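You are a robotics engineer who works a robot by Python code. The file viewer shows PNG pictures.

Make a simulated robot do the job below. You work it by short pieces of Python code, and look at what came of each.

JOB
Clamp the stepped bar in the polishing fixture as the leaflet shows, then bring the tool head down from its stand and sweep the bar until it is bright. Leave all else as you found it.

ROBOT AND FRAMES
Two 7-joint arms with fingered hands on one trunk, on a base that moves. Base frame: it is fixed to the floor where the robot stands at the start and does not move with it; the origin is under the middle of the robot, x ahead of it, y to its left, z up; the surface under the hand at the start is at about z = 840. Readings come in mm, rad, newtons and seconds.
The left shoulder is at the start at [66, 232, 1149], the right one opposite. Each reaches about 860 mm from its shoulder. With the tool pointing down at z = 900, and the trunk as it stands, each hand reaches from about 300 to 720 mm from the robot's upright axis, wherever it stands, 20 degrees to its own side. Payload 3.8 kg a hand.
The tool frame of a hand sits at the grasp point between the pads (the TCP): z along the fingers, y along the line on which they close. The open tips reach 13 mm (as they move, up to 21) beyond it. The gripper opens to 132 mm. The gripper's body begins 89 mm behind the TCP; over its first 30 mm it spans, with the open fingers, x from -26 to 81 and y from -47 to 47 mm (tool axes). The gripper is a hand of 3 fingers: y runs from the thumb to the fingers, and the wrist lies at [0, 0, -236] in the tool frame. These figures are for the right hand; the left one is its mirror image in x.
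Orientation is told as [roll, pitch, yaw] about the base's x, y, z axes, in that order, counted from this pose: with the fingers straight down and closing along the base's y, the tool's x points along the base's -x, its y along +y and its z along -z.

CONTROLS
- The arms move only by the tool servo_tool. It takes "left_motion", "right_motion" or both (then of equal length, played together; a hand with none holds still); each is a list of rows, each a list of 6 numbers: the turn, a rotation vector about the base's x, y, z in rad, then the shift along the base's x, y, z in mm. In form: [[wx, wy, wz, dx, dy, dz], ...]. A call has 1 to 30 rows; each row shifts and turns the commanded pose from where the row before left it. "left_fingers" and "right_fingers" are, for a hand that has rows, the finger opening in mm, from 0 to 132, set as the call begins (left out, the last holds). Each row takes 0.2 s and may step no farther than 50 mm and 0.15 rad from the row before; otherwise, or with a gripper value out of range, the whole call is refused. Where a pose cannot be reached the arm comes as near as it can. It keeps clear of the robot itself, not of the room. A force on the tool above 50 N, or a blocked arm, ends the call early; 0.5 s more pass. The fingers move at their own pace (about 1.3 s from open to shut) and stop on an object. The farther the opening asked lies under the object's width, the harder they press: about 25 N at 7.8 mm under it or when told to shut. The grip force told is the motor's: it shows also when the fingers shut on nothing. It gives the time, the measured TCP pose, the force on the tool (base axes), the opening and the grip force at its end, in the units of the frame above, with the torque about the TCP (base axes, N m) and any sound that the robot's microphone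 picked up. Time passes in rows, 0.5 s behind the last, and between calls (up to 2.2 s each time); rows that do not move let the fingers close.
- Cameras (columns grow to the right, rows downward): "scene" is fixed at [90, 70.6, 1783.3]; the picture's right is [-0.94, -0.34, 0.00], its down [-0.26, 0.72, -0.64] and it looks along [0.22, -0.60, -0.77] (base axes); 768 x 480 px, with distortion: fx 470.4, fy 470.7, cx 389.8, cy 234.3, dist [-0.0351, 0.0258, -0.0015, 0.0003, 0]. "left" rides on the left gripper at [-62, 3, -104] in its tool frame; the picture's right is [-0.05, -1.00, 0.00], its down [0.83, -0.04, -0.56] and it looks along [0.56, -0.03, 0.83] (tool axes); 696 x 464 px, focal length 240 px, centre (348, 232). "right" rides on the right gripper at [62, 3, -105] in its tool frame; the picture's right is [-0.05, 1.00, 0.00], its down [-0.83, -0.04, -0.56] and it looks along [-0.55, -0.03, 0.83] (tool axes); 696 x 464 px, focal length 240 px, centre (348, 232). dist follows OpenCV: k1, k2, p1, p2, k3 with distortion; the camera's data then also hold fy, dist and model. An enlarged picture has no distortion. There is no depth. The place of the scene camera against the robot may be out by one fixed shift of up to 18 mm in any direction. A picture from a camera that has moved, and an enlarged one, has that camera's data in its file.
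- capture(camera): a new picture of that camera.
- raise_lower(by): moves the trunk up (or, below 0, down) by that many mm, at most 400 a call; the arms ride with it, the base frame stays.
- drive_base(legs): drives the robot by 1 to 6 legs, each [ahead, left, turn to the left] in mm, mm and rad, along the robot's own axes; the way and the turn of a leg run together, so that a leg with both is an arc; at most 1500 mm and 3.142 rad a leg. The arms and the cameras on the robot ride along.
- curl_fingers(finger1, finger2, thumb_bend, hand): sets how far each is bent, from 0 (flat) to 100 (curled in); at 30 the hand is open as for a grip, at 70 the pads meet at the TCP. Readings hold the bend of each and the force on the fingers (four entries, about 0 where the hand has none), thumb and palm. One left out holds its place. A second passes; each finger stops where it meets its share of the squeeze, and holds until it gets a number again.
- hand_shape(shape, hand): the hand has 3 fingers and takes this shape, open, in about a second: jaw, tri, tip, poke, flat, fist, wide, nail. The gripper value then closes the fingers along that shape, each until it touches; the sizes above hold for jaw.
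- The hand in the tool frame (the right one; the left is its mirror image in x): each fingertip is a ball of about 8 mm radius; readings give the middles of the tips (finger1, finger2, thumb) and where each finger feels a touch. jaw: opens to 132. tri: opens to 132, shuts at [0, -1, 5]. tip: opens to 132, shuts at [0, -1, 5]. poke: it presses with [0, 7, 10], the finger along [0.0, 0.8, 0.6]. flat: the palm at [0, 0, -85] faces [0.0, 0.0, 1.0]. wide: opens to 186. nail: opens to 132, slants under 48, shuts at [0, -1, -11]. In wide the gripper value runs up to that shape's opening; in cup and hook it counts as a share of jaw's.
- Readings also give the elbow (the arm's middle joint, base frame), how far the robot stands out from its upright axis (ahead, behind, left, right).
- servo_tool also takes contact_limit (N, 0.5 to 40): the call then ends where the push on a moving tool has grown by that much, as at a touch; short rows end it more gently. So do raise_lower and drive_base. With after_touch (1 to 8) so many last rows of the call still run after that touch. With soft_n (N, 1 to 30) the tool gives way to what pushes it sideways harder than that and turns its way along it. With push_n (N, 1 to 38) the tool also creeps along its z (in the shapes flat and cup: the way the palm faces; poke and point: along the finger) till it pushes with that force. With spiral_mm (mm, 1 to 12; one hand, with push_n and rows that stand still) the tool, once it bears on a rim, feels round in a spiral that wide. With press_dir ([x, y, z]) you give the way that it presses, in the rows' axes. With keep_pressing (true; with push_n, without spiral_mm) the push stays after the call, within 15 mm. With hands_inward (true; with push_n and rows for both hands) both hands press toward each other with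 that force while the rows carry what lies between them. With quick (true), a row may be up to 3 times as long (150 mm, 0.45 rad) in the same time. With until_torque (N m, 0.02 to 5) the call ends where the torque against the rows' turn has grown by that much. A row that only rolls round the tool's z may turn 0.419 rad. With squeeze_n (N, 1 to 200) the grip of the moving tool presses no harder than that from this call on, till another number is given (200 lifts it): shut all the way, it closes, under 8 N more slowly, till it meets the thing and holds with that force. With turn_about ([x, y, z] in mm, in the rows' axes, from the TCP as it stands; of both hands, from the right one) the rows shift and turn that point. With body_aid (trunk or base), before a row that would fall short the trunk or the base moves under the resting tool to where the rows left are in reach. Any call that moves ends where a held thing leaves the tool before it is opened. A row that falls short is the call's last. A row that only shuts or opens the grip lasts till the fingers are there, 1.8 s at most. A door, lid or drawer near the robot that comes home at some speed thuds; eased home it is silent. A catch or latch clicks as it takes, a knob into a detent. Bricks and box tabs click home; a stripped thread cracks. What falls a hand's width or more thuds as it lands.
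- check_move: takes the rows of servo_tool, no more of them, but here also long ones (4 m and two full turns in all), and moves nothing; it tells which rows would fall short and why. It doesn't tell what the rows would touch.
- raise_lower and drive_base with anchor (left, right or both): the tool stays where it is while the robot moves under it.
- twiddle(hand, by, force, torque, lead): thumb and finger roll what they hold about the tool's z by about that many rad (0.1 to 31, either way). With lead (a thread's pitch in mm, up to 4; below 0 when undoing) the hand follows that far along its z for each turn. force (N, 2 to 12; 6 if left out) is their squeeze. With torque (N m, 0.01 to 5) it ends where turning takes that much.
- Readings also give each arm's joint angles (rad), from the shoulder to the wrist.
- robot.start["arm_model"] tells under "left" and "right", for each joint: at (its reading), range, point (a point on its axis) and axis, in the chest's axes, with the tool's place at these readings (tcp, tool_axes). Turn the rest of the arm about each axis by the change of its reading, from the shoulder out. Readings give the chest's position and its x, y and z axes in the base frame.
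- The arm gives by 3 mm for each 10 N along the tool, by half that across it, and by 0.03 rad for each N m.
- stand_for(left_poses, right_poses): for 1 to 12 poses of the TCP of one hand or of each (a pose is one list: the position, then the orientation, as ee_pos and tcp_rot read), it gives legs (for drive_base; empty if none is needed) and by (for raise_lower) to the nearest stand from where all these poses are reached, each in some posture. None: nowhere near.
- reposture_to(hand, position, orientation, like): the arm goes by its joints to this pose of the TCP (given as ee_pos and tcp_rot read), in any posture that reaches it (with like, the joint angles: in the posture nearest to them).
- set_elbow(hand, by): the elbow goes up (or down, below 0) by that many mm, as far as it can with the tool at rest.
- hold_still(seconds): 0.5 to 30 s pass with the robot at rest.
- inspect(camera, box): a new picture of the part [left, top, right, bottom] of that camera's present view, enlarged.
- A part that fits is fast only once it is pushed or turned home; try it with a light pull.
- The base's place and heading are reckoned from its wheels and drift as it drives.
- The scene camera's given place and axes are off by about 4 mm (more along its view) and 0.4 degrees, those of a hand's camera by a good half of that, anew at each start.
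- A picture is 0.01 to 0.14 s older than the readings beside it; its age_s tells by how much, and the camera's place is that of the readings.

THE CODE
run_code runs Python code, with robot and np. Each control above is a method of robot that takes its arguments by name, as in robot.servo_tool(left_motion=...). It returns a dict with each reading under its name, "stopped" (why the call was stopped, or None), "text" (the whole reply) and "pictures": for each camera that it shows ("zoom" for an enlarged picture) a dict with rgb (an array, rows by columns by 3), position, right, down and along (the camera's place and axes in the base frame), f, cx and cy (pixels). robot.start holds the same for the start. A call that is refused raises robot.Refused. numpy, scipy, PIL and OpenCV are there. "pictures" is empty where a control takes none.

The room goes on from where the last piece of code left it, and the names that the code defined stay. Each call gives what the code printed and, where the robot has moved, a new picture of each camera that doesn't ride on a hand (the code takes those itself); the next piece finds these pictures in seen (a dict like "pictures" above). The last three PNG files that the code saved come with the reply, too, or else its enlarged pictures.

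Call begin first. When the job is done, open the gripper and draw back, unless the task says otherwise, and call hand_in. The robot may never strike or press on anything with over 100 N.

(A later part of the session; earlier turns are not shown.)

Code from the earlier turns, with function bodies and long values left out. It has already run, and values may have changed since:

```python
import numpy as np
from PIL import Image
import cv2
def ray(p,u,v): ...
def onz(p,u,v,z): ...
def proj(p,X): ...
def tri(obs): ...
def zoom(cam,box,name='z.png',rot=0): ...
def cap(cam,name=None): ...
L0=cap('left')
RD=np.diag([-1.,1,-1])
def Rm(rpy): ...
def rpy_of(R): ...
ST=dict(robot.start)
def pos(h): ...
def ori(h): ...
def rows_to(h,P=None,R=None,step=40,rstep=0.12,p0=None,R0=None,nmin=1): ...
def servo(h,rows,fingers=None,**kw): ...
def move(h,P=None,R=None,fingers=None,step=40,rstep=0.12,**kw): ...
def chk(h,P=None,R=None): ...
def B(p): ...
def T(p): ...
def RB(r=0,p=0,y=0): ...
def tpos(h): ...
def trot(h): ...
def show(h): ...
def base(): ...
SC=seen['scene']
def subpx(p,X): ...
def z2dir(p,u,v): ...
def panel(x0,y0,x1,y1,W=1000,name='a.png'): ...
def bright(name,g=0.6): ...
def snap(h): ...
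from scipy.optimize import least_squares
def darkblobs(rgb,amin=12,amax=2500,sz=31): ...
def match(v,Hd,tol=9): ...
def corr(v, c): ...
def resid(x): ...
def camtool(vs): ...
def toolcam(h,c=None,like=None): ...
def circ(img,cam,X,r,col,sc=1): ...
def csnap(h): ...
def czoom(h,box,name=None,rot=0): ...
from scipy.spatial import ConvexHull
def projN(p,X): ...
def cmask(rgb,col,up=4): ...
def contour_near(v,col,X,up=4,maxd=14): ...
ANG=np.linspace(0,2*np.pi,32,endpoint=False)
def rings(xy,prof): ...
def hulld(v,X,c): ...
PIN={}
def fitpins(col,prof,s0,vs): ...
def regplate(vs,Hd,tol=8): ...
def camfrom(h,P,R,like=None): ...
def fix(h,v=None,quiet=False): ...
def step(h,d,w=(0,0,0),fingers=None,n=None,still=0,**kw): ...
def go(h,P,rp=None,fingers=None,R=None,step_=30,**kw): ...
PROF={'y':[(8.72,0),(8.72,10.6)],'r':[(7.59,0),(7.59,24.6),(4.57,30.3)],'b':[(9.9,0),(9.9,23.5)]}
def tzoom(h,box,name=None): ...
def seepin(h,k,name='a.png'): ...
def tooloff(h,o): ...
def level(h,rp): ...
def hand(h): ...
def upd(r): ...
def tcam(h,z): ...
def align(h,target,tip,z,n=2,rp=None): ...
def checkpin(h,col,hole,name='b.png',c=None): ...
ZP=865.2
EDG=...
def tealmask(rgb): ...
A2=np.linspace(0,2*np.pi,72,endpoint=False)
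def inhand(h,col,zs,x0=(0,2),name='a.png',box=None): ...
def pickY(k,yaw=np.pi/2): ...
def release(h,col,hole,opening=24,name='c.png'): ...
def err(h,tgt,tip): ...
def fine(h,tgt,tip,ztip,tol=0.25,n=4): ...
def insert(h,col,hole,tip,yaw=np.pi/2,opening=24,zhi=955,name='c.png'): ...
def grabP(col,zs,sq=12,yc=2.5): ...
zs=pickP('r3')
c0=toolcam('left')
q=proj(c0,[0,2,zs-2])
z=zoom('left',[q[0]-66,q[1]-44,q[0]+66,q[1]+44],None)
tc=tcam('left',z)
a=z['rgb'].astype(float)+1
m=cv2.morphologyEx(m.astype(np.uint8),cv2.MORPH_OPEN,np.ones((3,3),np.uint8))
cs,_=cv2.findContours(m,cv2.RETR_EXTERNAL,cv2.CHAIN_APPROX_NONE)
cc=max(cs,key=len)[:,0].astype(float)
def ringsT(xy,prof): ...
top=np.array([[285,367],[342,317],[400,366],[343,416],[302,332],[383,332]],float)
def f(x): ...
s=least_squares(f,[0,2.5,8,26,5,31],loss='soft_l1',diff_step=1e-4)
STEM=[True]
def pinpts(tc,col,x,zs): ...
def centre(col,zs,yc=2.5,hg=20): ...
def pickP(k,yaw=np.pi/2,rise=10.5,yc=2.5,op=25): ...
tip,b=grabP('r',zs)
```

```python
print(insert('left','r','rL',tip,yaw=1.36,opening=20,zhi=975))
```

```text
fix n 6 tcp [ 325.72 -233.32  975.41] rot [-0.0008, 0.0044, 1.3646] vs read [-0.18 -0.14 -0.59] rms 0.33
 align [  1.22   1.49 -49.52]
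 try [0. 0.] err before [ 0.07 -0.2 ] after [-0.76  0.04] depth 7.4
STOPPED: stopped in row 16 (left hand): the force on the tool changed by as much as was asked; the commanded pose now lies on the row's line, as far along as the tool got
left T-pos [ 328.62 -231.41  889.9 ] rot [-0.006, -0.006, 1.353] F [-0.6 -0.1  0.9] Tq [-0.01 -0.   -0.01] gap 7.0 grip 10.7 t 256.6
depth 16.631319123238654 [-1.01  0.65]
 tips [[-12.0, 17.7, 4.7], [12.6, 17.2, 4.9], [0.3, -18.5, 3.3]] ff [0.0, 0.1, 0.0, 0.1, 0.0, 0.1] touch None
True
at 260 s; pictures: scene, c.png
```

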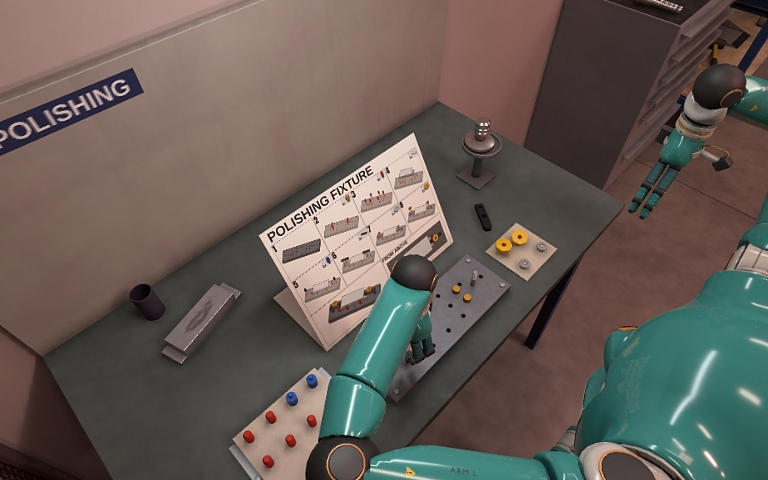

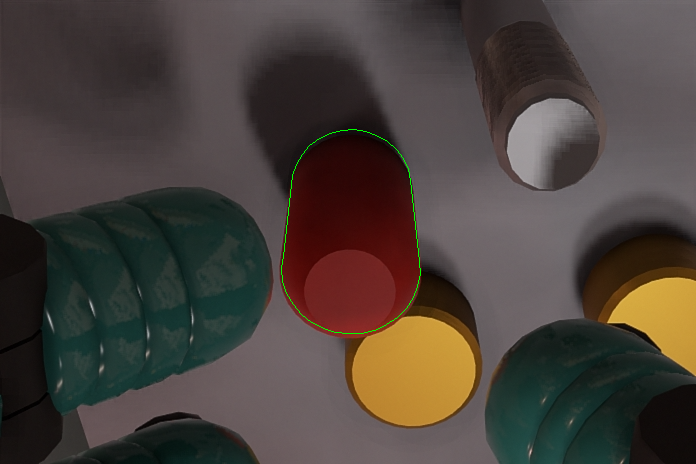

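```python
zs=pickP('r2');tip,b=grabP('r',zs)
if ST['left_grasp_force']>6 and abs(b[2])<0.07 and abs(b[3])<0.07:
    go('left',[360,-250,980],(0,0,0))
    r=chk('left',B([366,-449,975]),RB(0,0,-1.78))
    if 'every row' in r['text']:
        print(insert('left','r','rR',tip,yaw=-1.78,opening=20,zhi=975));print(ST['left_joint angles'])
```

```text
pin r2 [370.23  -8.2 ] vs map [1.2 2.3] res 0.7
STOPPED: stopped in row 14 (left hand): the force on the tool changed by as much as was asked; the commanded pose now lies on the row's line, as far along as the tool got
left T-pos [371.34  -8.74 878.8 ] rot [-0.001, -0.002, 1.571] F [ 0.1 -0.2  1.8] Tq [ 0.04 -0.02  0.01] gap 25.3 grip 0.0 t 269.9
inhand [1.101, 1.697, 0.006, 0.004] tip [ 1.2   1.75 40.7 ]
inhand [-0.183, 2.415, 0.0, -0.003] tip [-0.18  2.37 40.7 ]
left T-pos [371.6   -8.84 889.8 ] rot [0.001, -0.002, 1.571] F [-0.1 -0.2 -0.2] Tq [-0.01 -0.03  0.03] gap 6.7 grip 8.0 t 274.5
 tips [[-12.2, 11.3, 4.6], [12.1, 12.3, 4.5], [0.1, -10.8, 4.3]] ff [4.2, 3.6, 0.0, 0.1, 7.0, 0.0] touch [[-6.8, 7.9, 5.2], [7.8, 7.5, 4.3], [0.0, -4.2, 4.2]]
left T-pos [371.07 -10.83 964.3 ] rot [-0.001, -0.002, 1.571] F [-0.8  0.2 -0.7] Tq [-0.03 -0.    0.  ] gap 6.8 grip 8.3 t 277.4
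 tips [[-12.2, 11.3, 4.6], [12.1, 12.3, 4.5], [0.1, -10.8, 4.3]] ff [4.3, 3.8, 0.1, 0.0, 7.0, 0.0] touch [[-7.1, 7.6, 5.0], [6.8, 7.5, 5.8], [-0.3, -4.6, 4.4]]
inhand [0.87, 2.337, 0.025, -0.029] tip [ 1.27  1.88 40.69]
every row is in reach
left fingertips at the last pose, as now bent (base frame): [[153.0, -574.0, 968.0], [168.0, -555.0, 968.0], [143.0, -551.0, 969.0]]
fix n 5 tcp [ 366.85 -451.67  972.68] rot [-0.0062, 0.0074, -1.7809] vs read [ 0.33 -1.5  -0.62] rms 0.16
 align [ -1.48   0.82 -46.79]
 try [0. 0.] err before [ 0.28 -0.12] after [-0.14 -0.31] depth 7.1
STOPPED: stopped in row 18 (left hand): the force on the tool changed by as much as was asked; the commanded pose now lies on the row's line, as far along as the tool got
left T-pos [ 363.23 -448.69  889.  ] rot [0.003, 0.0, -1.775] F [-0.3  0.6  0.6] Tq [ 0.01 -0.01  0.  ] gap 7.9 grip 12.0 t 295.3
depth 16.632085570760523 [ 0.17 -0.81]
 tips [[-11.4, 16.7, 5.5], [11.3, 18.1, 4.4], [0.1, -18.6, 4.0]] ff [0.0, 0.0, 0.0, 0.0, 0.0, 0.1] touch None
True
[1.862, 0.503, -1.211, 1.452, -1.587, 1.637, -1.995]
at 299 s; pictures: scene, a.png, b.png, c.png
```

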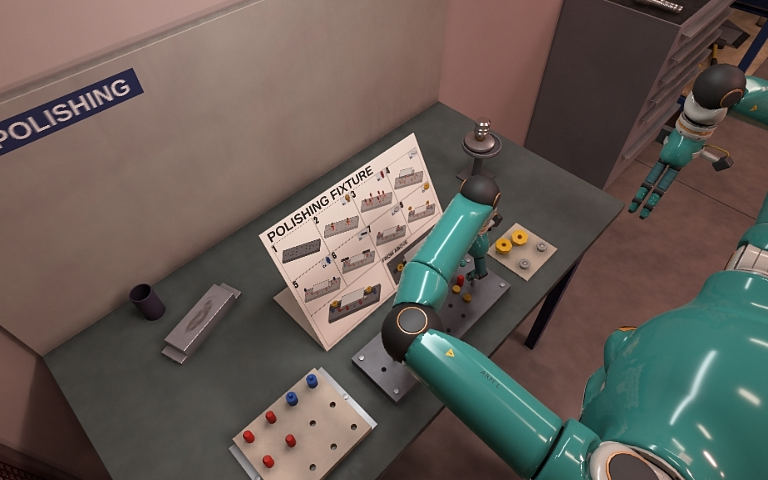

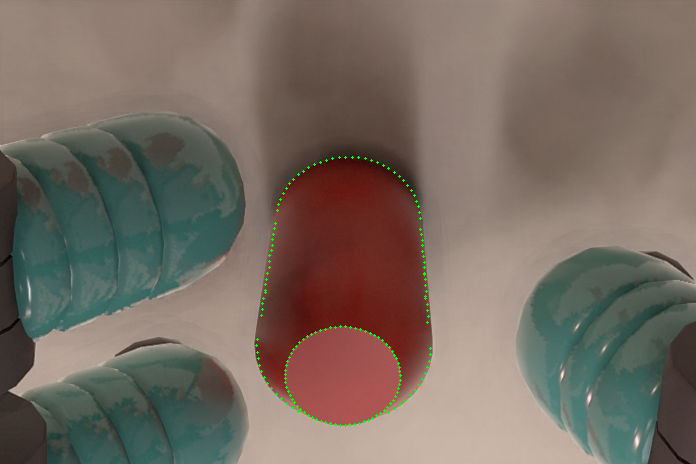

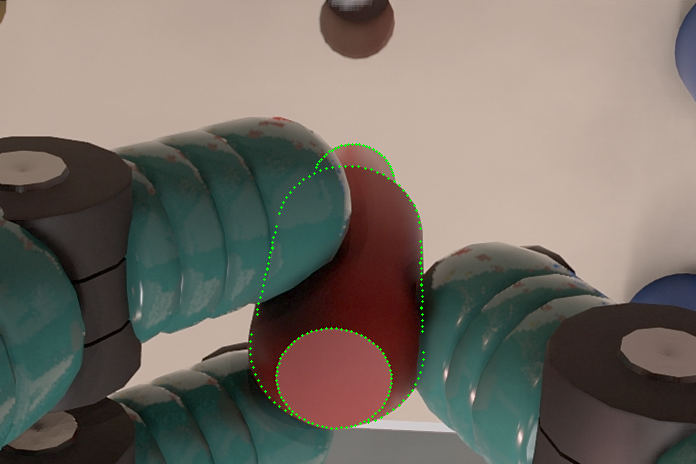

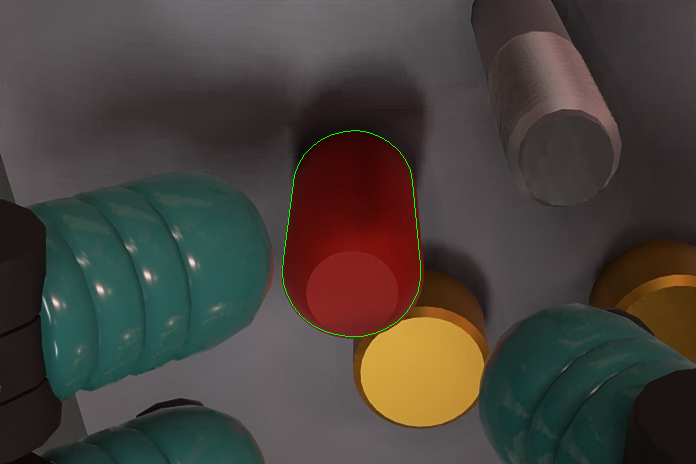

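```python
step('left',[0,0,980-tpos('left')[2]])
go('left',[360,-250,980],(0,0,0))
def dored(k,hole,name):
    zs=pickP(k);tip,b=grabP('r',zs)
    if ST['left_grasp_force']>6 and abs(b[2])<0.08 and abs(b[3])<0.08:
        return insert('left','r',hole,tip,opening=20,zhi=975,name=name)
    print('grip doubtful');return False
ok=dored('r1','rBR','c.png')
if ok: ok=dored('r0','rFR','d.png')
print(ok)
```

```text
pin r1 [368.11  40.56] vs map [-1.    0.85] res 0.66
STOPPED: stopped in row 12 (left hand): the force on the tool changed by as much as was asked; the commanded pose now lies on the row's line, as far along as the tool got
left T-pos [371.25  39.52 878.7 ] rot [0.0, 0.0, 1.568] F [ 0.8 -0.5  0.5] Tq [-0.02  0.02  0.  ] gap 25.8 grip 0.0 t 312.8
inhand [0.569, 2.021, -0.003, -0.004] tip [ 0.51  1.96 40.7 ]
inhand [-0.295, 2.627, -0.002, -0.006] tip [-0.33  2.53 40.7 ]
left T-pos [372.76  40.3  889.5 ] rot [0.0, 0.0, 1.568] F [-0.2 -0.3  0.3] Tq [ 0.02  0.02 -0.03] gap 8.6 grip 12.4 t 317.3
 tips [[-12.0, 12.2, 5.5], [12.0, 10.0, 3.6], [0.4, -10.9, 2.9]] ff [5.2, 4.9, 0.0, 0.1, 9.0, 0.0] touch [[-7.7, 8.4, 3.8], [7.5, 7.4, 3.9], [-0.9, -4.6, 2.8]]
left T-pos [373.19  38.85 965.3 ] rot [0.0, 0.0, 1.568] F [ 0.1 -0.2 -0.4] Tq [ 0.04 -0.   -0.02] gap 8.3 grip 12.2 t 320.2
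 tips [[-11.7, 10.3, 5.1], [12.0, 10.0, 3.6], [0.4, -10.9, 2.9]] ff [5.4, 4.8, 0.0, 0.1, 9.1, 0.0] touch [[-7.7, 8.1, 4.2], [7.6, 5.7, 4.3], [-1.2, -4.7, 2.3]]
inhand [0.254, 1.74, 0.018, -0.03] tip [ 0.54  1.27 40.69]
fix n 5 tcp [ 383.7  -389.75  974.7 ] rot [0.0001, -0.0016, 1.5683] vs read [ 0.4  -1.83 -0.2 ] rms 0.05
 align [  0.28  -0.73 -48.81]
STOPPED: stopped in row 9 (left hand): the force on the tool changed by as much as was asked; the commanded pose now lies on the row's line, as far along as the tool got
 try [0. 0.] err before [ 0.52 -0.31] after [0.21 0.09] depth 0.5
STOPPED: stopped in row 8 (left hand): the force on the tool changed by as much as was asked; the commanded pose now lies on the row's line, as far along as the tool got
 try [0.  0.8] err before [0.81 0.05] after [ 0.03 -1.06] depth 0.5
 try [ 0.  -0.8] err before [-0.07 -0.22] after [0.86 0.75] depth 7.2
STOPPED: stopped in row 18 (left hand): the force on the tool changed by as much as was asked; the commanded pose now lies on the row's line, as far along as the tool got
left T-pos [ 383.6  -390.09  888.8 ] rot [-0.002, 0.0, 1.568] F [ 0.3 -1.   0.9] Tq [ 0.02 -0.02  0.  ] gap 8.2 grip 11.9 t 345.4
depth 16.814733298386727 [-0.35  0.79]
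 tips [[-12.1, 17.3, 4.5], [11.7, 17.6, 5.6], [-0.2, -19.6, 3.6]] ff [0.0, 0.1, 0.0, 0.1, 0.1, 0.0] touch None
pin r0 [370.7   90.06] vs map [1.5  0.07] res 0.55
STOPPED: stopped in row 12 (left hand): the force on the tool changed by as much as was asked; the commanded pose now lies on the row's line, as far along as the tool got
left T-pos [373.44  90.54 878.6 ] rot [-0.005, -0.004, 1.578] F [ 0.1 -0.1  0. ] Tq [ 0.01  0.04 -0.02] gap 24.8 grip 0.0 t 359.9
inhand [-0.703, 2.764, 0.006, 0.003] tip [-0.61  2.81 40.7 ]
inhand [0.003, 2.145, 0.006, 0.001] tip [ 0.1   2.17 40.7 ]
left T-pos [371.17  90.95 889.7 ] rot [-0.005, -0.004, 1.578] F [-1.   0.3 -0.5] Tq [-0.02  0.04 -0.03] gap 7.6 grip 12.1 t 364.6
 tips [[-11.8, 9.2, 4.6], [12.2, 10.4, 5.5], [0.1, -12.2, 3.7]] ff [5.5, 5.2, 0.0, 0.0, 9.6, 0.1] touch [[-7.8, 5.6, 5.3], [7.1, 6.8, 5.0], [1.3, -4.7, 3.7]]
left T-pos [373.43  90.32 966.1 ] rot [-0.005, -0.004, 1.578] F [-0.2  0.2 -1. ] Tq [-0.01  0.01  0.01] gap 7.6 grip 11.5 t 367.7
 tips [[-11.8, 9.2, 4.6], [12.2, 10.4, 5.5], [0.1, -12.2, 3.7]] ff [5.2, 5.8, 0.0, 0.1, 9.5, 0.0] touch [[-6.9, 6.3, 5.5], [7.0, 6.9, 5.0], [0.7, -4.8, 2.3]]
inhand [1.028, 1.054, 0.002, -0.037] tip [ 1.07  0.46 40.69]
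fix n 4 tcp [ 308.42 -391.22  977.52] rot [0.0026, 0.0035, 1.5676] vs read [ 0.33 -2.24  0.92] rms 0.06
 align [  1.43   1.45 -51.63]
 try [0. 0.] err before [0.2 0.7] after [-0.19  0.23] depth 7.0
STOPPED: stopped in row 17 (left hand): the force on the tool changed by as much as was asked; the commanded pose now lies on the row's line, as far along as the tool got
left T-pos [ 311.39 -389.26  889.9 ] rot [-0.003, -0.004, 1.568] F [ 0.2 -0.1  0.1] Tq [-0.02 -0.03 -0.01] gap 6.5 grip 12.1 t 383.4
depth 16.262585197596195 [-0.69  0.1 ]
 tips [[-11.6, 17.7, 5.0], [12.8, 18.2, 5.3], [0.3, -19.4, 4.1]] ff [0.1, 0.0, 0.1, 0.1, 0.0, 0.0] touch None
True
at 387 s; pictures: scene, a.png, b.png, d.png
```

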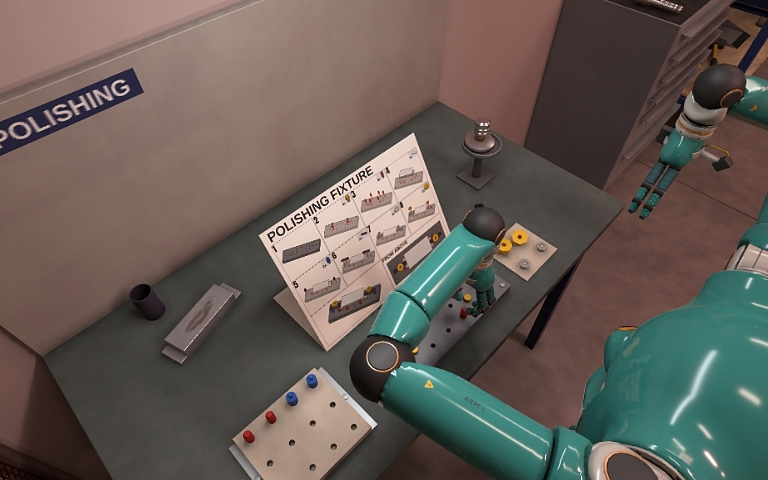

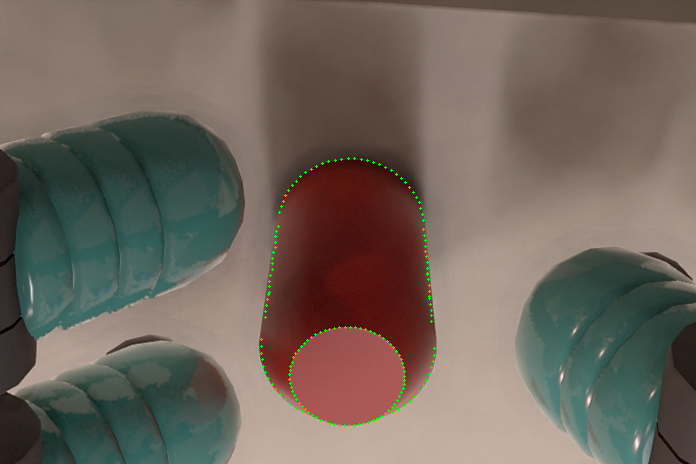

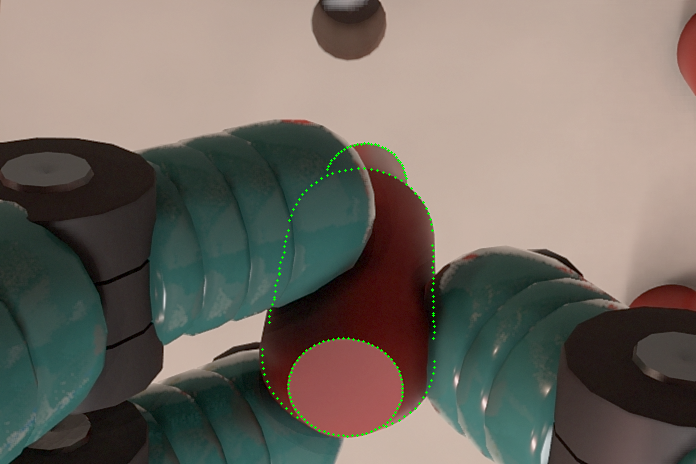

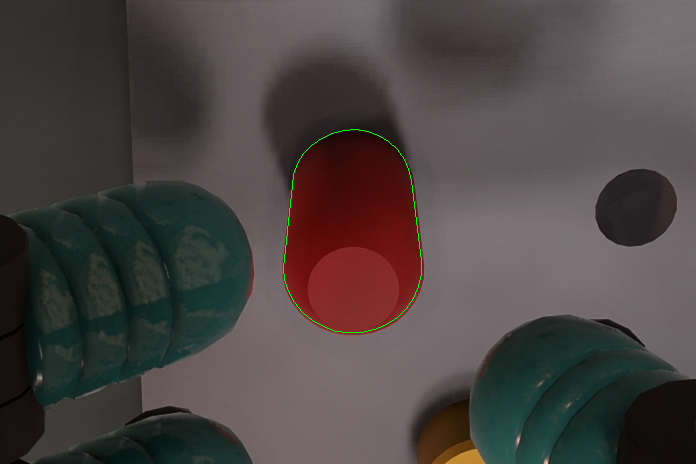

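```python
ok=dored('r5','rBL','c.png')
if ok: ok=dored('r4','rFL','d.png')
print(ok)
if ok:
    step('left',[0,0,980-tpos('left')[2]])
    go('left',[385,-340,975],(0,0,0),fingers=110)
    c=fix('left');zoom('left',[130,70,620,300],'e.png')
```

```text
pin r5 [430.23  40.14] vs map [0.81 0.34] res 0.5
STOPPED: stopped in row 14 (left hand): the force on the tool changed by as much as was asked; the commanded pose now lies on the row's line, as far along as the tool got
left T-pos [430.51  40.24 878.  ] rot [0.008, -0.005, 1.567] F [ 0.5  0.  -0.1] Tq [ 0.01 -0.02  0.  ] gap 26.2 grip 0.0 t 398.3
inhand [1.438, 1.022, 0.002, -0.022] tip [ 1.47  0.66 40.7 ]
inhand [-0.818, 3.133, 0.005, -0.003] tip [-0.73  3.08 40.7 ]
inhand [0.326, 2.178, 0.007, -0.004] tip [ 0.43  2.11 40.7 ]
left T-pos [431.86  39.42 888.4 ] rot [0.006, -0.005, 1.568] F [ 0.9 -0.3  0.9] Tq [-0.01  0.01  0.01] gap 8.2 grip 11.7 t 403.5
 tips [[-12.7, 9.2, 5.2], [12.9, 11.4, 4.5], [-0.4, -12.2, 2.4]] ff [5.1, 5.4, 0.0, 0.0, 9.0, 0.0] touch [[-6.8, 6.2, 5.1], [6.8, 8.0, 4.0], [1.2, -4.5, 3.7]]
left T-pos [431.54  39.39 967.  ] rot [0.006, -0.005, 1.569] F [-0.  -0.2 -1.8] Tq [-0.    0.01  0.03] gap 8.2 grip 11.5 t 406.4
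 tips [[-12.7, 9.2, 5.2], [12.9, 11.4, 4.5], [-0.4, -12.2, 2.4]] ff [5.0, 5.2, 0.2, 0.1, 9.1, 0.1] touch [[-7.1, 5.9, 5.2], [7.0, 8.1, 4.2], [1.7, -4.5, 3.0]]
inhand [0.972, 0.845, -0.008, -0.052] tip [ 0.84  0.01 40.68]
fix n 3 tcp [ 382.64 -289.47  973.88] rot [-0.0011, -0.0017, 1.5669] vs read [-0.1  -0.64 -0.12] rms 0.03
 align [  0.35  -0.51 -48.  ]
 try [0. 0.] err before [0.11 0.13] after [-0.03  0.2 ] depth 8.2
STOPPED: stopped in row 14 (left hand): the force on the tool changed by as much as was asked; the commanded pose now lies on the row's line, as far along as the tool got
left T-pos [ 381.58 -289.68  889.  ] rot [-0.005, -0.002, 1.577] F [ 1.5 -0.5  1.9] Tq [-0.01  0.01  0.02] gap 7.0 grip 12.1 t 418.6
depth 15.807932121498766 [-0.36  0.04]
 tips [[-12.4, 18.6, 4.9], [12.5, 18.2, 6.4], [-0.2, -18.9, 4.1]] ff [0.0, 0.0, 0.0, 0.0, 0.0, 0.1] touch None
pin r4 [429.9   90.93] vs map [0.6  1.31] res 0.37
STOPPED: stopped in row 14 (left hand): the force on the tool changed by as much as was asked; the commanded pose now lies on the row's line, as far along as the tool got
left T-pos [432.6   89.26 878.4 ] rot [-0.001, 0.001, 1.568] F [ 0.2 -0.4  0.1] Tq [ 0.03  0.03 -0.01] gap 26.0 grip 0.0 t 432.1
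inhand [0.085, 1.929, -0.004, -0.008] tip [ 0.02  1.81 40.7 ]
inhand [0.48, 2.469, 0.006, 0.011] tip [ 0.57  2.65 40.7 ]
left T-pos [431.59  89.57 889.4 ] rot [-0.001, 0.001, 1.568] F [ 0.2 -0.  -0.3] Tq [0. 0. 0.] gap 7.6 grip 12.6 t 437.0
 tips [[-11.4, 9.4, 4.9], [11.7, 10.1, 5.0], [-0.7, -12.6, 3.8]] ff [5.1, 5.4, 0.0, 0.1, 9.9, 0.0] touch [[-8.1, 6.9, 5.4], [7.4, 6.5, 4.4], [0.7, -4.8, 4.0]]
left T-pos [432.19  89.95 965.3 ] rot [0.004, -0.007, 1.567] F [-0.8  0.3 -0.3] Tq [ 0.02  0.02 -0.02] gap 7.6 grip 11.9 t 440.3
 tips [[-11.4, 9.4, 4.9], [11.7, 10.1, 5.0], [-0.7, -12.6, 3.8]] ff [5.1, 5.6, 0.0, 0.0, 9.9, 0.0] touch [[-7.4, 7.1, 3.4], [6.8, 7.4, 4.4], [-0.1, -5.0, 4.2]]
inhand [0.246, 1.405, -0.002, -0.024] tip [ 0.21  1.02 40.7 ]
fix n 3 tcp [ 311.15 -291.92  976.51] rot [0.0024, 0.0042, 1.5705] vs read [-0.91 -1.2  -0.59] rms 0.06
 align [ -0.51   1.52 -50.61]
 try [0. 0.] err before [-0.14 -0.19] after [-0.14  0.27] depth 9.0
STOPPED: stopped in row 15 (left hand): the force on the tool changed by as much as was asked; the commanded pose now lies on the row's line, as far along as the tool got
left T-pos [ 311.92 -288.92  889.4 ] rot [0.002, 0.004, 1.57] F [-0.1 -0.3  0.8] Tq [ 0.01 -0.03  0.  ] gap 7.6 grip 11.8 t 454.0
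depth 16.70035505688486 [-0.47  0.06]
 tips [[-11.7, 17.8, 5.2], [11.3, 18.2, 4.4], [0.4, -19.3, 4.6]] ff [0.1, 0.1, 0.0, 0.0, 0.1, 0.0] touch None
True
fix n 5 tcp [ 385.47 -341.14  972.81] rot [-0.002, -0.0022, -0.0023] vs read [ 1.06 -1.47  0.01] rms 0.19
at 462 s; pictures: scene, b.png, d.png, e.png
```

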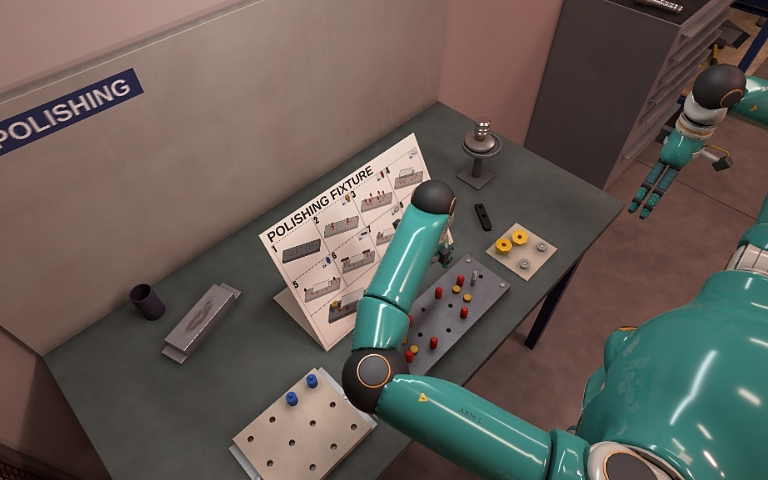

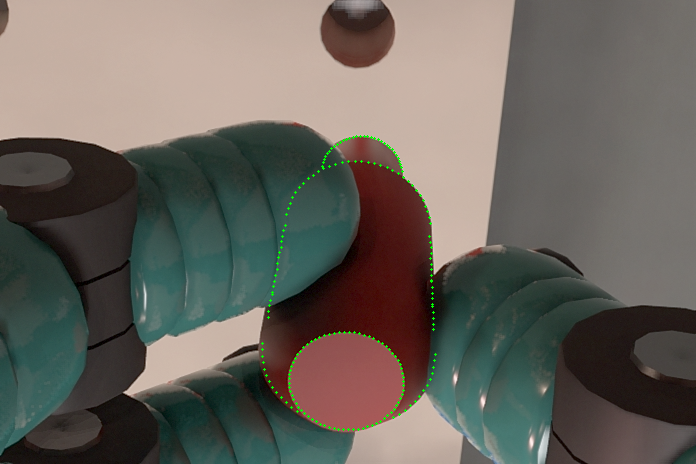

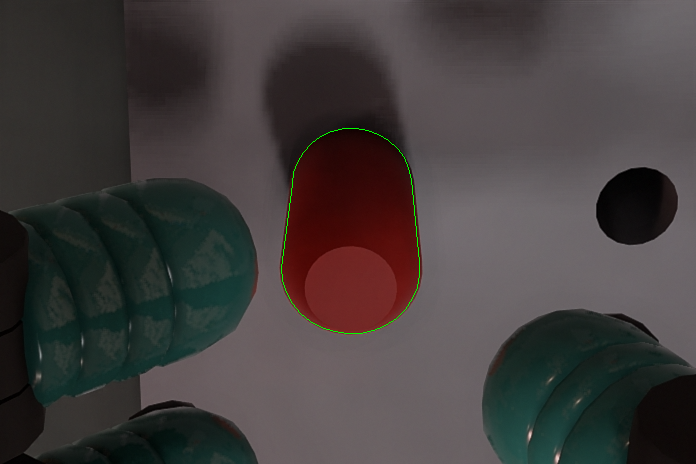

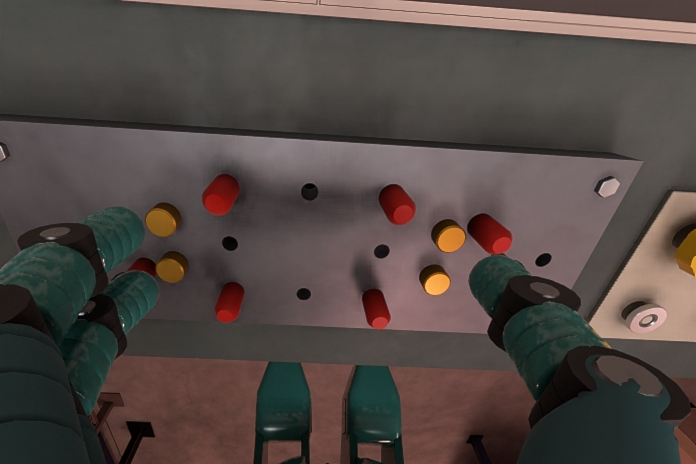

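```python
def pose6(P,R): return [*map(float,B(P)),*map(float,rpy_of(R))]
base()
for nm,kw in dict(bar=dict(left_poses=[pose6([719,11,868],RB(0,0,1.57+0.28)),pose6([719,11,980],RB(0,0,1.57+0.28))]),
                  strapR=dict(right_poses=[pose6([758,-491,858],RB(0,0,0.46)),pose6([758,-491,950],RB(0,0,0.46))]),
                  strapL=dict(left_poses=[pose6([758,-491,858],RB(0,0,0.46)),pose6([758,-491,950],RB(0,0,0.46))])).items():
    r=robot.stand_for(**kw);print(nm,r['text'])
pv=[]
for P,rp in [([385,-250,975],(0,0,0)),([385,-430,975],(0,0,0)),([350,-470,985],(0,0,1.2)),([346,-220,985],(0,0,1.57))]:
    go('left',P,rp);c=fix('left');pv.append(c)
Image.fromarray(np.vstack([np.hstack([v['rgb'] for v in pv[:2]]),np.hstack([v['rgb'] for v in pv[2:4]])])).save('a.png')
```

```text
base T [-122.3  -405.95] -0.009 trunk [-427.0, 55.0]
bar legs: [[225.0, 150.0, 0.0], [0.0, 0.0, -0.262]]
by: 0.0
strapR legs: [[225.0, 75.0, 0.0], [0.0, 0.0, 0.524]]
by: 0.0
strapL legs: [[225.0, -150.0, 0.0], [0.0, 0.0, -0.524]]
by: 0.0
fix n 5 tcp [ 385.06 -251.2   975.36] rot [-0.0, 0.0025, 0.01] vs read [-0.14 -0.26 -0.24] rms 0.21
fix n 5 tcp [ 386.42 -429.94  973.91] rot [-0.0002, 0.0018, 0.0038] vs read [ 0.26 -0.03 -0.39] rms 0.19
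fix n 2 tcp [ 350.12 -471.05  985.56] rot [-0.0032, -0.0026, 1.1942] vs read [ 0.22 -0.96  0.76] rms 0.02
fix n 5 tcp [ 342.73 -221.51  985.25] rot [0.0003, -0.001, 1.5752] vs read [-1.08 -0.71  0.65] rms 0.14
at 470 s; pictures: scene, a.png
```

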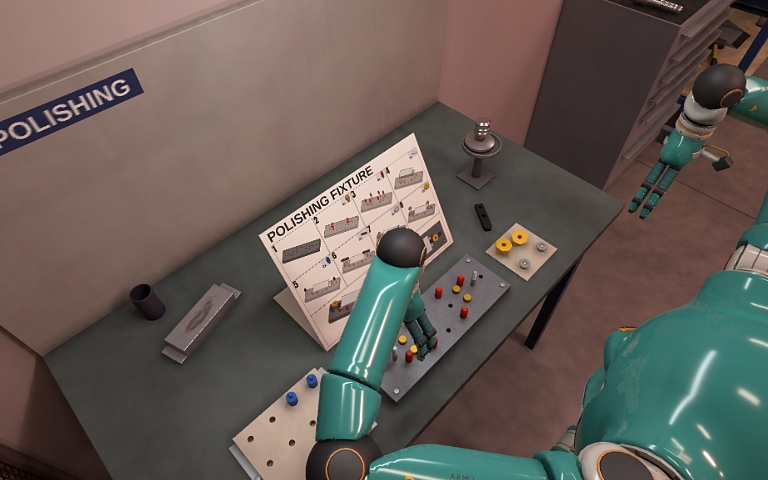

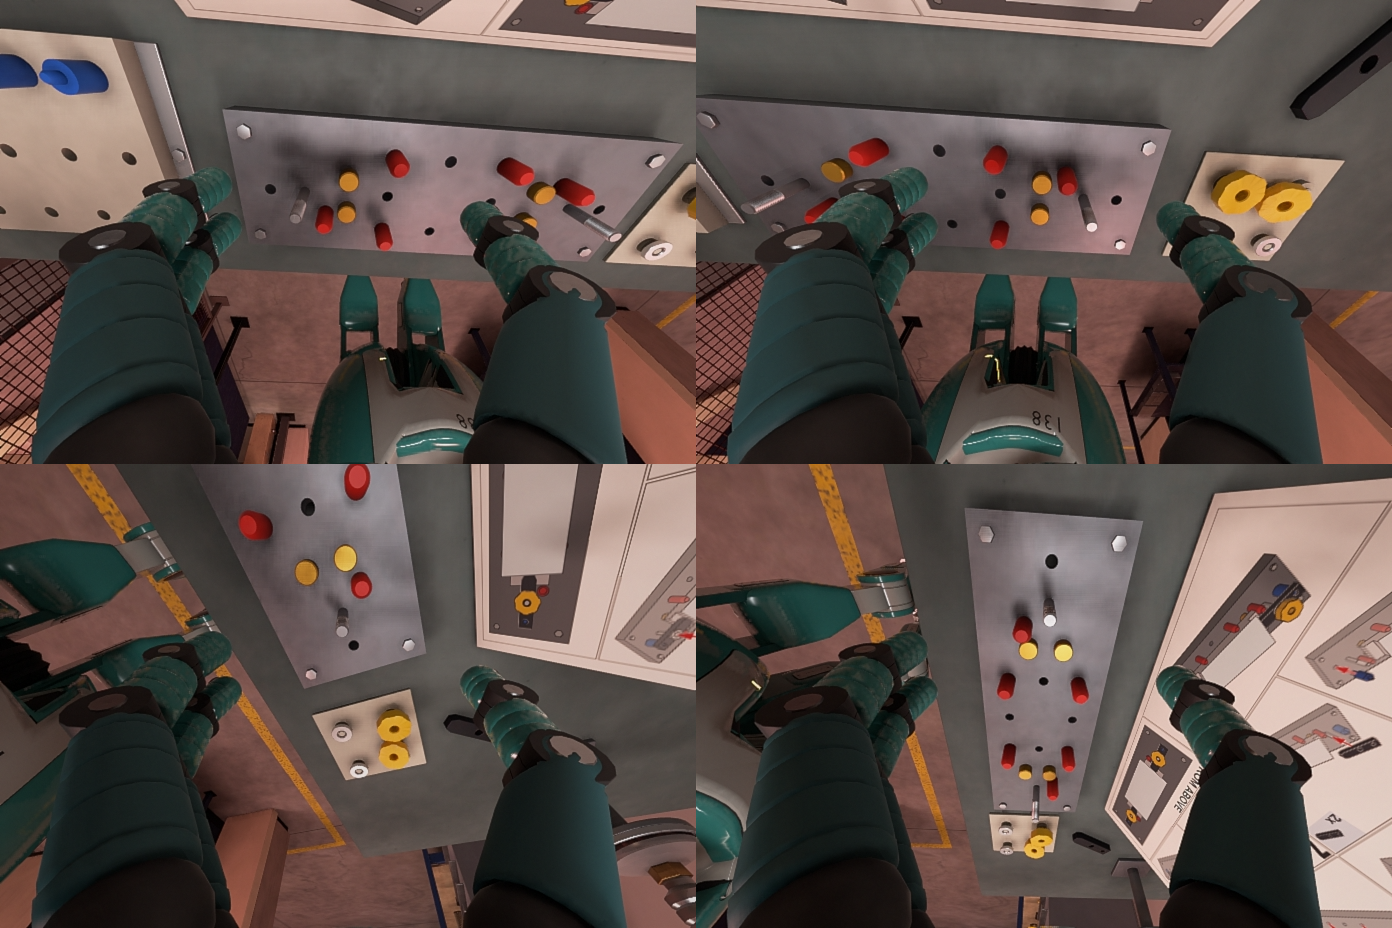

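```python
def tp(*a):
    X,e=tri([(v,u,w) for v,u,w in a]);return T(X),e
print('studL',tp((pv[0],296,219),(pv[3],353,156),(pv[1],748-696,207)))
print('studR',tp((pv[0],615,237),(pv[1],1091-696,227),(pv[2],342,166),(pv[3],1035-696,818-464)))
print('boltBL',tp((pv[0],243,131),(pv[3],1119-696,543-464)))
print('boltFL',tp((pv[0],260,234),(pv[3],986-696,534-464)))
print('boltBR',tp((pv[0],656,161),(pv[1],1149-696,148),(pv[2],408,181)))
print('boltFR',tp((pv[0],584,252),(pv[1],1120-696,244),(pv[2],311,210)))
print('corners',T(onz(pv[3],965-696,508-464,ZP)),T(onz(pv[3],1142-696,521-464,ZP)),T(onz(pv[2],304,224,ZP)),T(onz(pv[2],425,190,ZP)))
print('nuts',tp((pv[1],1242-696,195),(pv[2],395,264)),tp((pv[1],1290-696,206),(pv[2],394,292)))
print('washer',tp((pv[0],658,250),(pv[1],1270-696,246),(pv[2],342,268)))
print('table edge',T(onz(pv[1],20,265,845)),T(onz(pv[1],690,293,845)))
go('left',[330,-200,1000],(0,0,0.5))
Rr=RB(0.35,0,0)@RD@Rm([0,0,1.9])
r=chk('right',B([150,-740,1030]),Rr)
if 'every row' in r['text']:
    go('right',[150,-740,1030],R=Rr);show('right');print(ST['right_joint angles']);RV=snap('right');Image.fromarray(RV['rgb']).save('a.png');bright('a.png',0.7)
```

```text
studL (array([ 345.83, -213.37,  914.8 ]), [1.0, 0.5, 1.4])
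studR (array([ 345.9 , -468.9 ,  914.27]), [2.1, 1.3, 0.7, 1.6])
boltBL (array([ 396.24, -165.45,  867.56]), [0.0, 0.1])
boltFL (array([ 295.98, -165.95,  868.41]), [0.1, 0.2])
boltBR (array([ 395.71, -516.8 ,  867.47]), [0.4, 0.2, 0.3])
boltFR (array([ 295.6 , -516.48,  867.22]), [0.3, 0.3, 0.0])
corners [ 281.26 -151.42  865.2 ] [ 410.55 -150.91  865.2 ] [ 281.21 -530.67  865.2 ] [ 409.92 -532.15  865.2 ]
nuts (array([ 362.04, -609.54,  874.02]), [0.7, 0.4]) (array([ 350.47, -667.28,  865.33]), [3.2, 1.8])
washer (array([ 298.84, -635.64,  858.42]), [22.0, 45.1, 16.5])
table edge [216.69 -28.73 845.  ] [ 219.74 -910.95  845.  ]
every row is in reach
right fingertips at the last pose, as now bent (base frame): [[-239.0, -738.0, 1012.0], [-237.0, -715.0, 1020.0], [-91.0, -743.0, 1034.0]]
right T-pos [ 148.96 -740.41 1031.  ] rot [-0.12, -0.33, 1.921] F [ 0.8 -0.8 -0.1] Tq [ 0.    0.02 -0.01] gap 131.7 grip 0.1 t 475.9
[0.061, 1.464, 0.84, 2.271, -1.012, 1.812, 0.49]
at 476 s; pictures: scene, a.png
```

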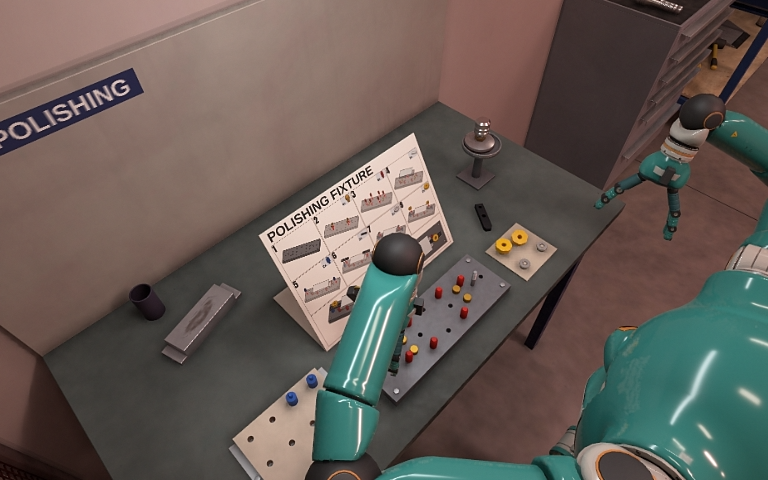

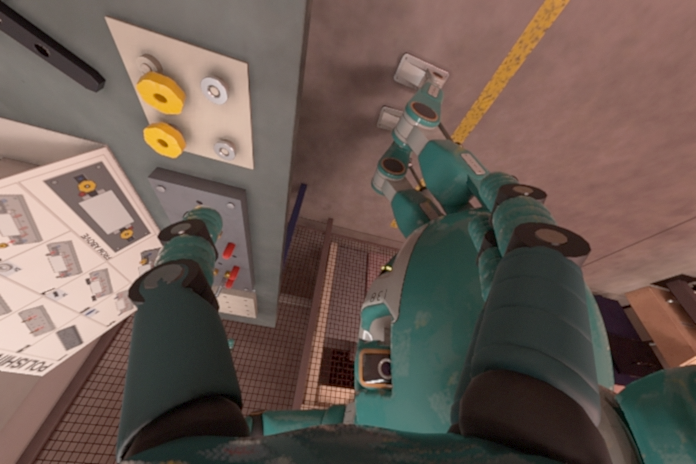

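```python
def ony(p,u,v,y):
    o,d=ray(p,u,v);o=T(o);d=T(d);return o+d*(y-o[1])/d[1]
for u,v in [(355,420),(358,370),(362,310),(378,275),(395,255),(410,236),(430,222)]: print((u,v),ony(RV,u,v,-406),ony(RV,u,v,-470))
print('knee',ony(RV,393,132,-500),ony(RV,372,180,-310))
base()
zoom('right',[100,20,280,180],'a.png');bright('a.png',0.8)
zoom('scene',[485,215,560,285],'b.png');
```

```text
(355, 420) [  40.73 -406.   1114.93] [  59.63 -470.   1113.82]
(358, 370) [  40.92 -406.   1051.18] [  59.79 -470.   1059.65]
(362, 310) [  40.44 -406.    953.4 ] [  59.38 -470.    976.59]
(378, 275) [  10.73 -406.    874.79] [  34.14 -470.    909.81]
(395, 255) [ -28.34 -406.    816.39] [   0.95 -470.    860.19]
(410, 236) [ -68.82 -406.    752.14] [ -33.44 -470.    805.61]
(430, 222) [-129.58 -406.    689.46] [ -85.05 -470.    752.37]
knee [  11.72 -500.    486.74] [   5.15 -310.    472.24]
base T [-122.21 -405.91] -0.009 trunk [-427.0, 55.0]
at 476 s; pictures: a.png, b.png
```

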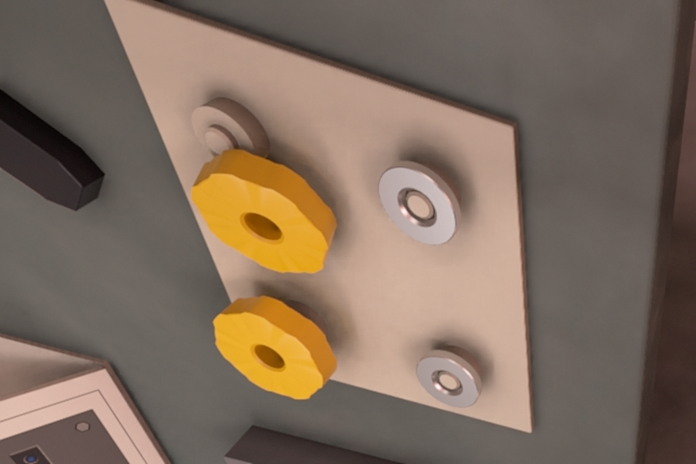

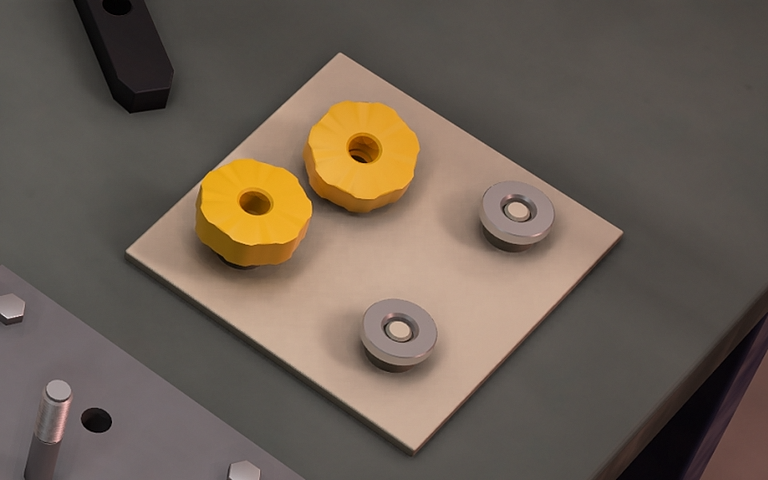

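```python
print('fence floor',T(onz(RV,330,222,0)),T(onz(RV,400,243,0)),T(onz(RV,300,217,0)))
print('table left end',T(onz(RV,274,326,845)),T(onz(L0,229,132,845)),T(onz(SC,44,355,845)))
print('cabinet',T(onz(SC,680,107,0)),T(onz(SC,622,172,0)))
go('right',[110,-760,1100],(0,0,1.0))
go('left',[300,-120,1100],(0,0,1.57))
def chest(): 
    a=np.array(ST['chest axes']);c=np.array(ST['chest position'])
    print('chest',T(c),'tilt',np.degrees(np.arcsin(-a[0,2])).round(1),'shoulderL',T(c+a.T@[31.6,231.9,35.5]),ST['trunk travel left (down, up)'],ST['stands out'])
chest()
for by in (-60,-60,175):
    upd(robot.raise_lower(by=by));chest();print(tpos('left'),tpos('right'))
```

```text
fence floor [ 41.9  558.33   0.  ] [-537.44  607.49    0.  ] [262.61 584.5    0.  ]
table left end [221.67 275.66 845.  ] [226.06 309.35 845.  ] [895.81 306.04 845.  ]
cabinet [  486.01 -3023.81     0.  ] [  470.11 -2187.54     0.  ]
chest [-103.19 -405.08 1132.2 ] tilt 19.3 shoulderL [ -60.13 -173.46 1155.27] [-427.0, 55.0] [500.0, 280.0, 564.0, 628.0]
chest [ -80.88 -404.54 1065.5 ] tilt 27.6 shoulderL [ -34.92 -172.94 1082.34] [-367.0, 115.0] [500.0, 280.0, 572.0, 629.0]
[ 301.21 -120.01 1040.3 ] [ 110.23 -757.92 1037.6 ]
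chest [ -70.47 -406.02 1006.1 ] tilt 32.2 shoulderL [ -23.31 -174.43 1019.33] [-307.0, 175.0] [500.0, 288.0, 575.0, 630.0]
[ 301.17 -119.92  979.3 ] [ 111.07 -758.32  978.3 ]
chest [-138.16 -406.24 1182.1 ] tilt 7.6 shoulderL [-100.62 -174.58 1213.12] [-482.0, 0.0] [501.0, 280.0, 551.0, 621.0]
[ 301.97 -120.   1152.3 ] [ 111.12 -759.17 1152.1 ]
at 487 s; pictures: scene
```

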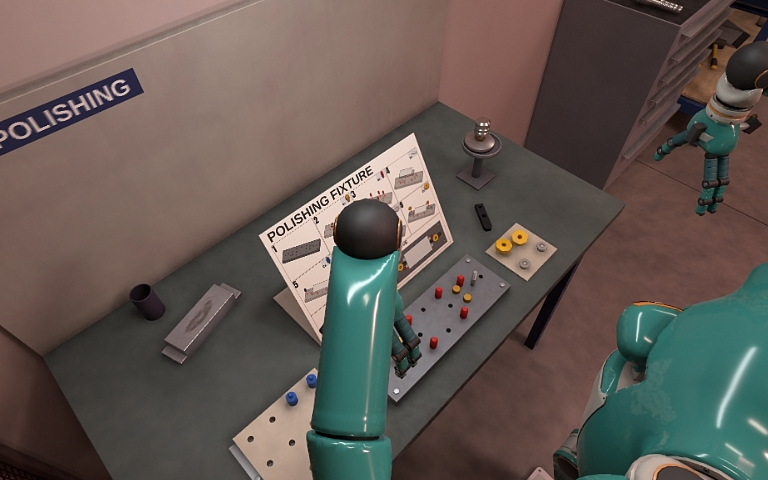

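```python
upd(robot.raise_lower(by=-55));chest()
r=upd(robot.drive_base(legs=[[0,175,0.009]]));base();show('left');show('right')
r=upd(robot.drive_base(legs=[[120,0,0]]));base()
r=upd(robot.drive_base(legs=[[68,0,0]],contact_limit=10));base();show('left');show('right');print(r['text'][-200:])
chk('left',B([719,11,990]),RB(0,0,1.843))
```

```text
chest [-102.74 -405.1  1133.8 ] tilt 19.3 shoulderL [ -59.69 -173.48 1156.91] [-427.0, 55.0] [500.0, 280.0, 566.0, 628.0]
base T [-123.51 -230.83] 0.001 trunk [-429.0, 52.0]
left T-pos [ 299.79   58.53 1099.8 ] rot [-0.003, -0.005, 1.576] F [0.  0.7 0.6] Tq [-0.03  0.01  0.  ] gap 109.6 grip 0.0 t 490.1
right T-pos [ 113.75 -581.13 1098.3 ] rot [-0.0, 0.001, 1.007] F [0.9 0.1 0.7] Tq [-0.02  0.    0.03] gap 131.7 grip 0.0 t 490.1
base T [  -4.45 -233.07] 0.0 trunk [-429.0, 52.0]
base T [  61.   -231.01] 0.002 trunk [-429.0, 52.0]
left T-pos [ 488.01   56.17 1099.7 ] rot [-0.001, -0.007, 1.576] F [ 0.3  0.  -0.4] Tq [-0.02  0.01  0.01] gap 109.6 grip 0.1 t 493.8
right T-pos [ 300.16 -583.85 1098.  ] rot [0.004, 0.0, 1.005] F [ 0.4 -0.2 -0.7] Tq [ 0.02 -0.   -0.01] gap 131.7 grip 0.0 t 493.8
ding: [-38.5, -235.8, -0.418]
stands out: [501.0, 280.0, 566.0, 628.0]
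chest position: [-17.9, -245.6, 1133.9]
chest axes: [[0.8613, -0.3855, -0.331], [0.4085, 0.9127, 0.0], [0.3021, -0.1352, 0.9436]]
every row is in reach
left fingertips at the last pose, as now bent (base frame): [[599.0, -261.0, 984.0], [595.0, -284.0, 985.0], [723.0, -291.0, 985.0]]
at 494 s; pictures: scene
```

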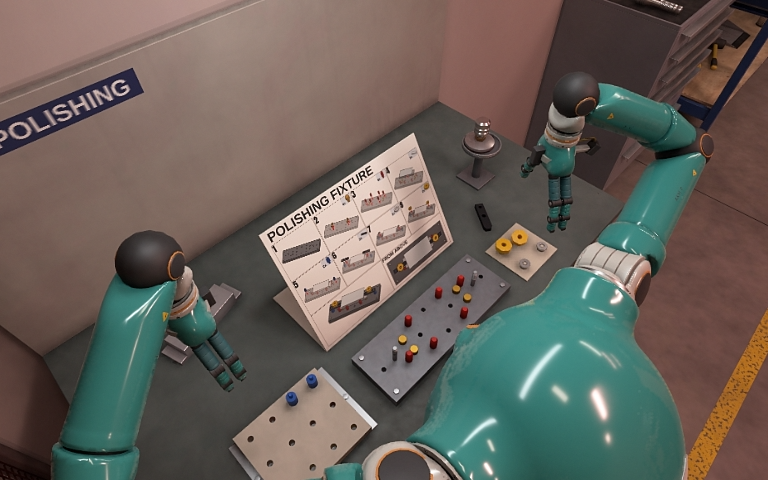

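```python
bv=[]
for P,rp in [([680,20,1000],(0,0,1.843)),([715,60,990],(0,0,1.843)),([719,11,960],(0,0,1.843))]:
    go('left',P,rp,fingers=110);show('left');bv.append(camfrom('left',pos('left'),ori('left'),snap('left')))
print(ST['left_joint angles'],T(ST['left_elbow']))
chk('left',B([719,11,868]),RB(0,0,1.843))
Image.fromarray(np.hstack([v['rgb'] for v in bv[:2]])).save('a.png')
Image.fromarray(cv2.resize(bv[2]['rgb'],None,fx=2,fy=2,interpolation=cv2.INTER_CUBIC)).save('b.png')
```

```text
left T-pos [676.51  20.32 999.8 ] rot [-0.005, 0.001, 1.841] F [ 0.1 -0.9 -0.3] Tq [ 0.03 -0.03  0.01] gap 109.6 grip 0.1 t 495.9
left T-pos [715.12  59.68 989.8 ] rot [0.002, 0.005, 1.85] F [ 0.7  0.3 -1. ] Tq [-0.02  0.   -0.03] gap 109.6 grip 0.0 t 497.0
left T-pos [718.82  11.18 959.9 ] rot [-0.004, -0.001, 1.839] F [ 0.6 -0.5 -0.2] Tq [ 0.   -0.01  0.01] gap 109.6 grip 0.1 t 497.9
[1.84, 0.808, -1.211, 0.824, -1.574, 1.669, 0.686] [ 435.54  104.26 1167.5 ]
every row is in reach
left fingertips at the last pose, as now bent (base frame): [[602.0, -262.0, 863.0], [599.0, -286.0, 863.0], [726.0, -293.0, 863.0]]
at 498 s; pictures: scene, a.png, b.png
```

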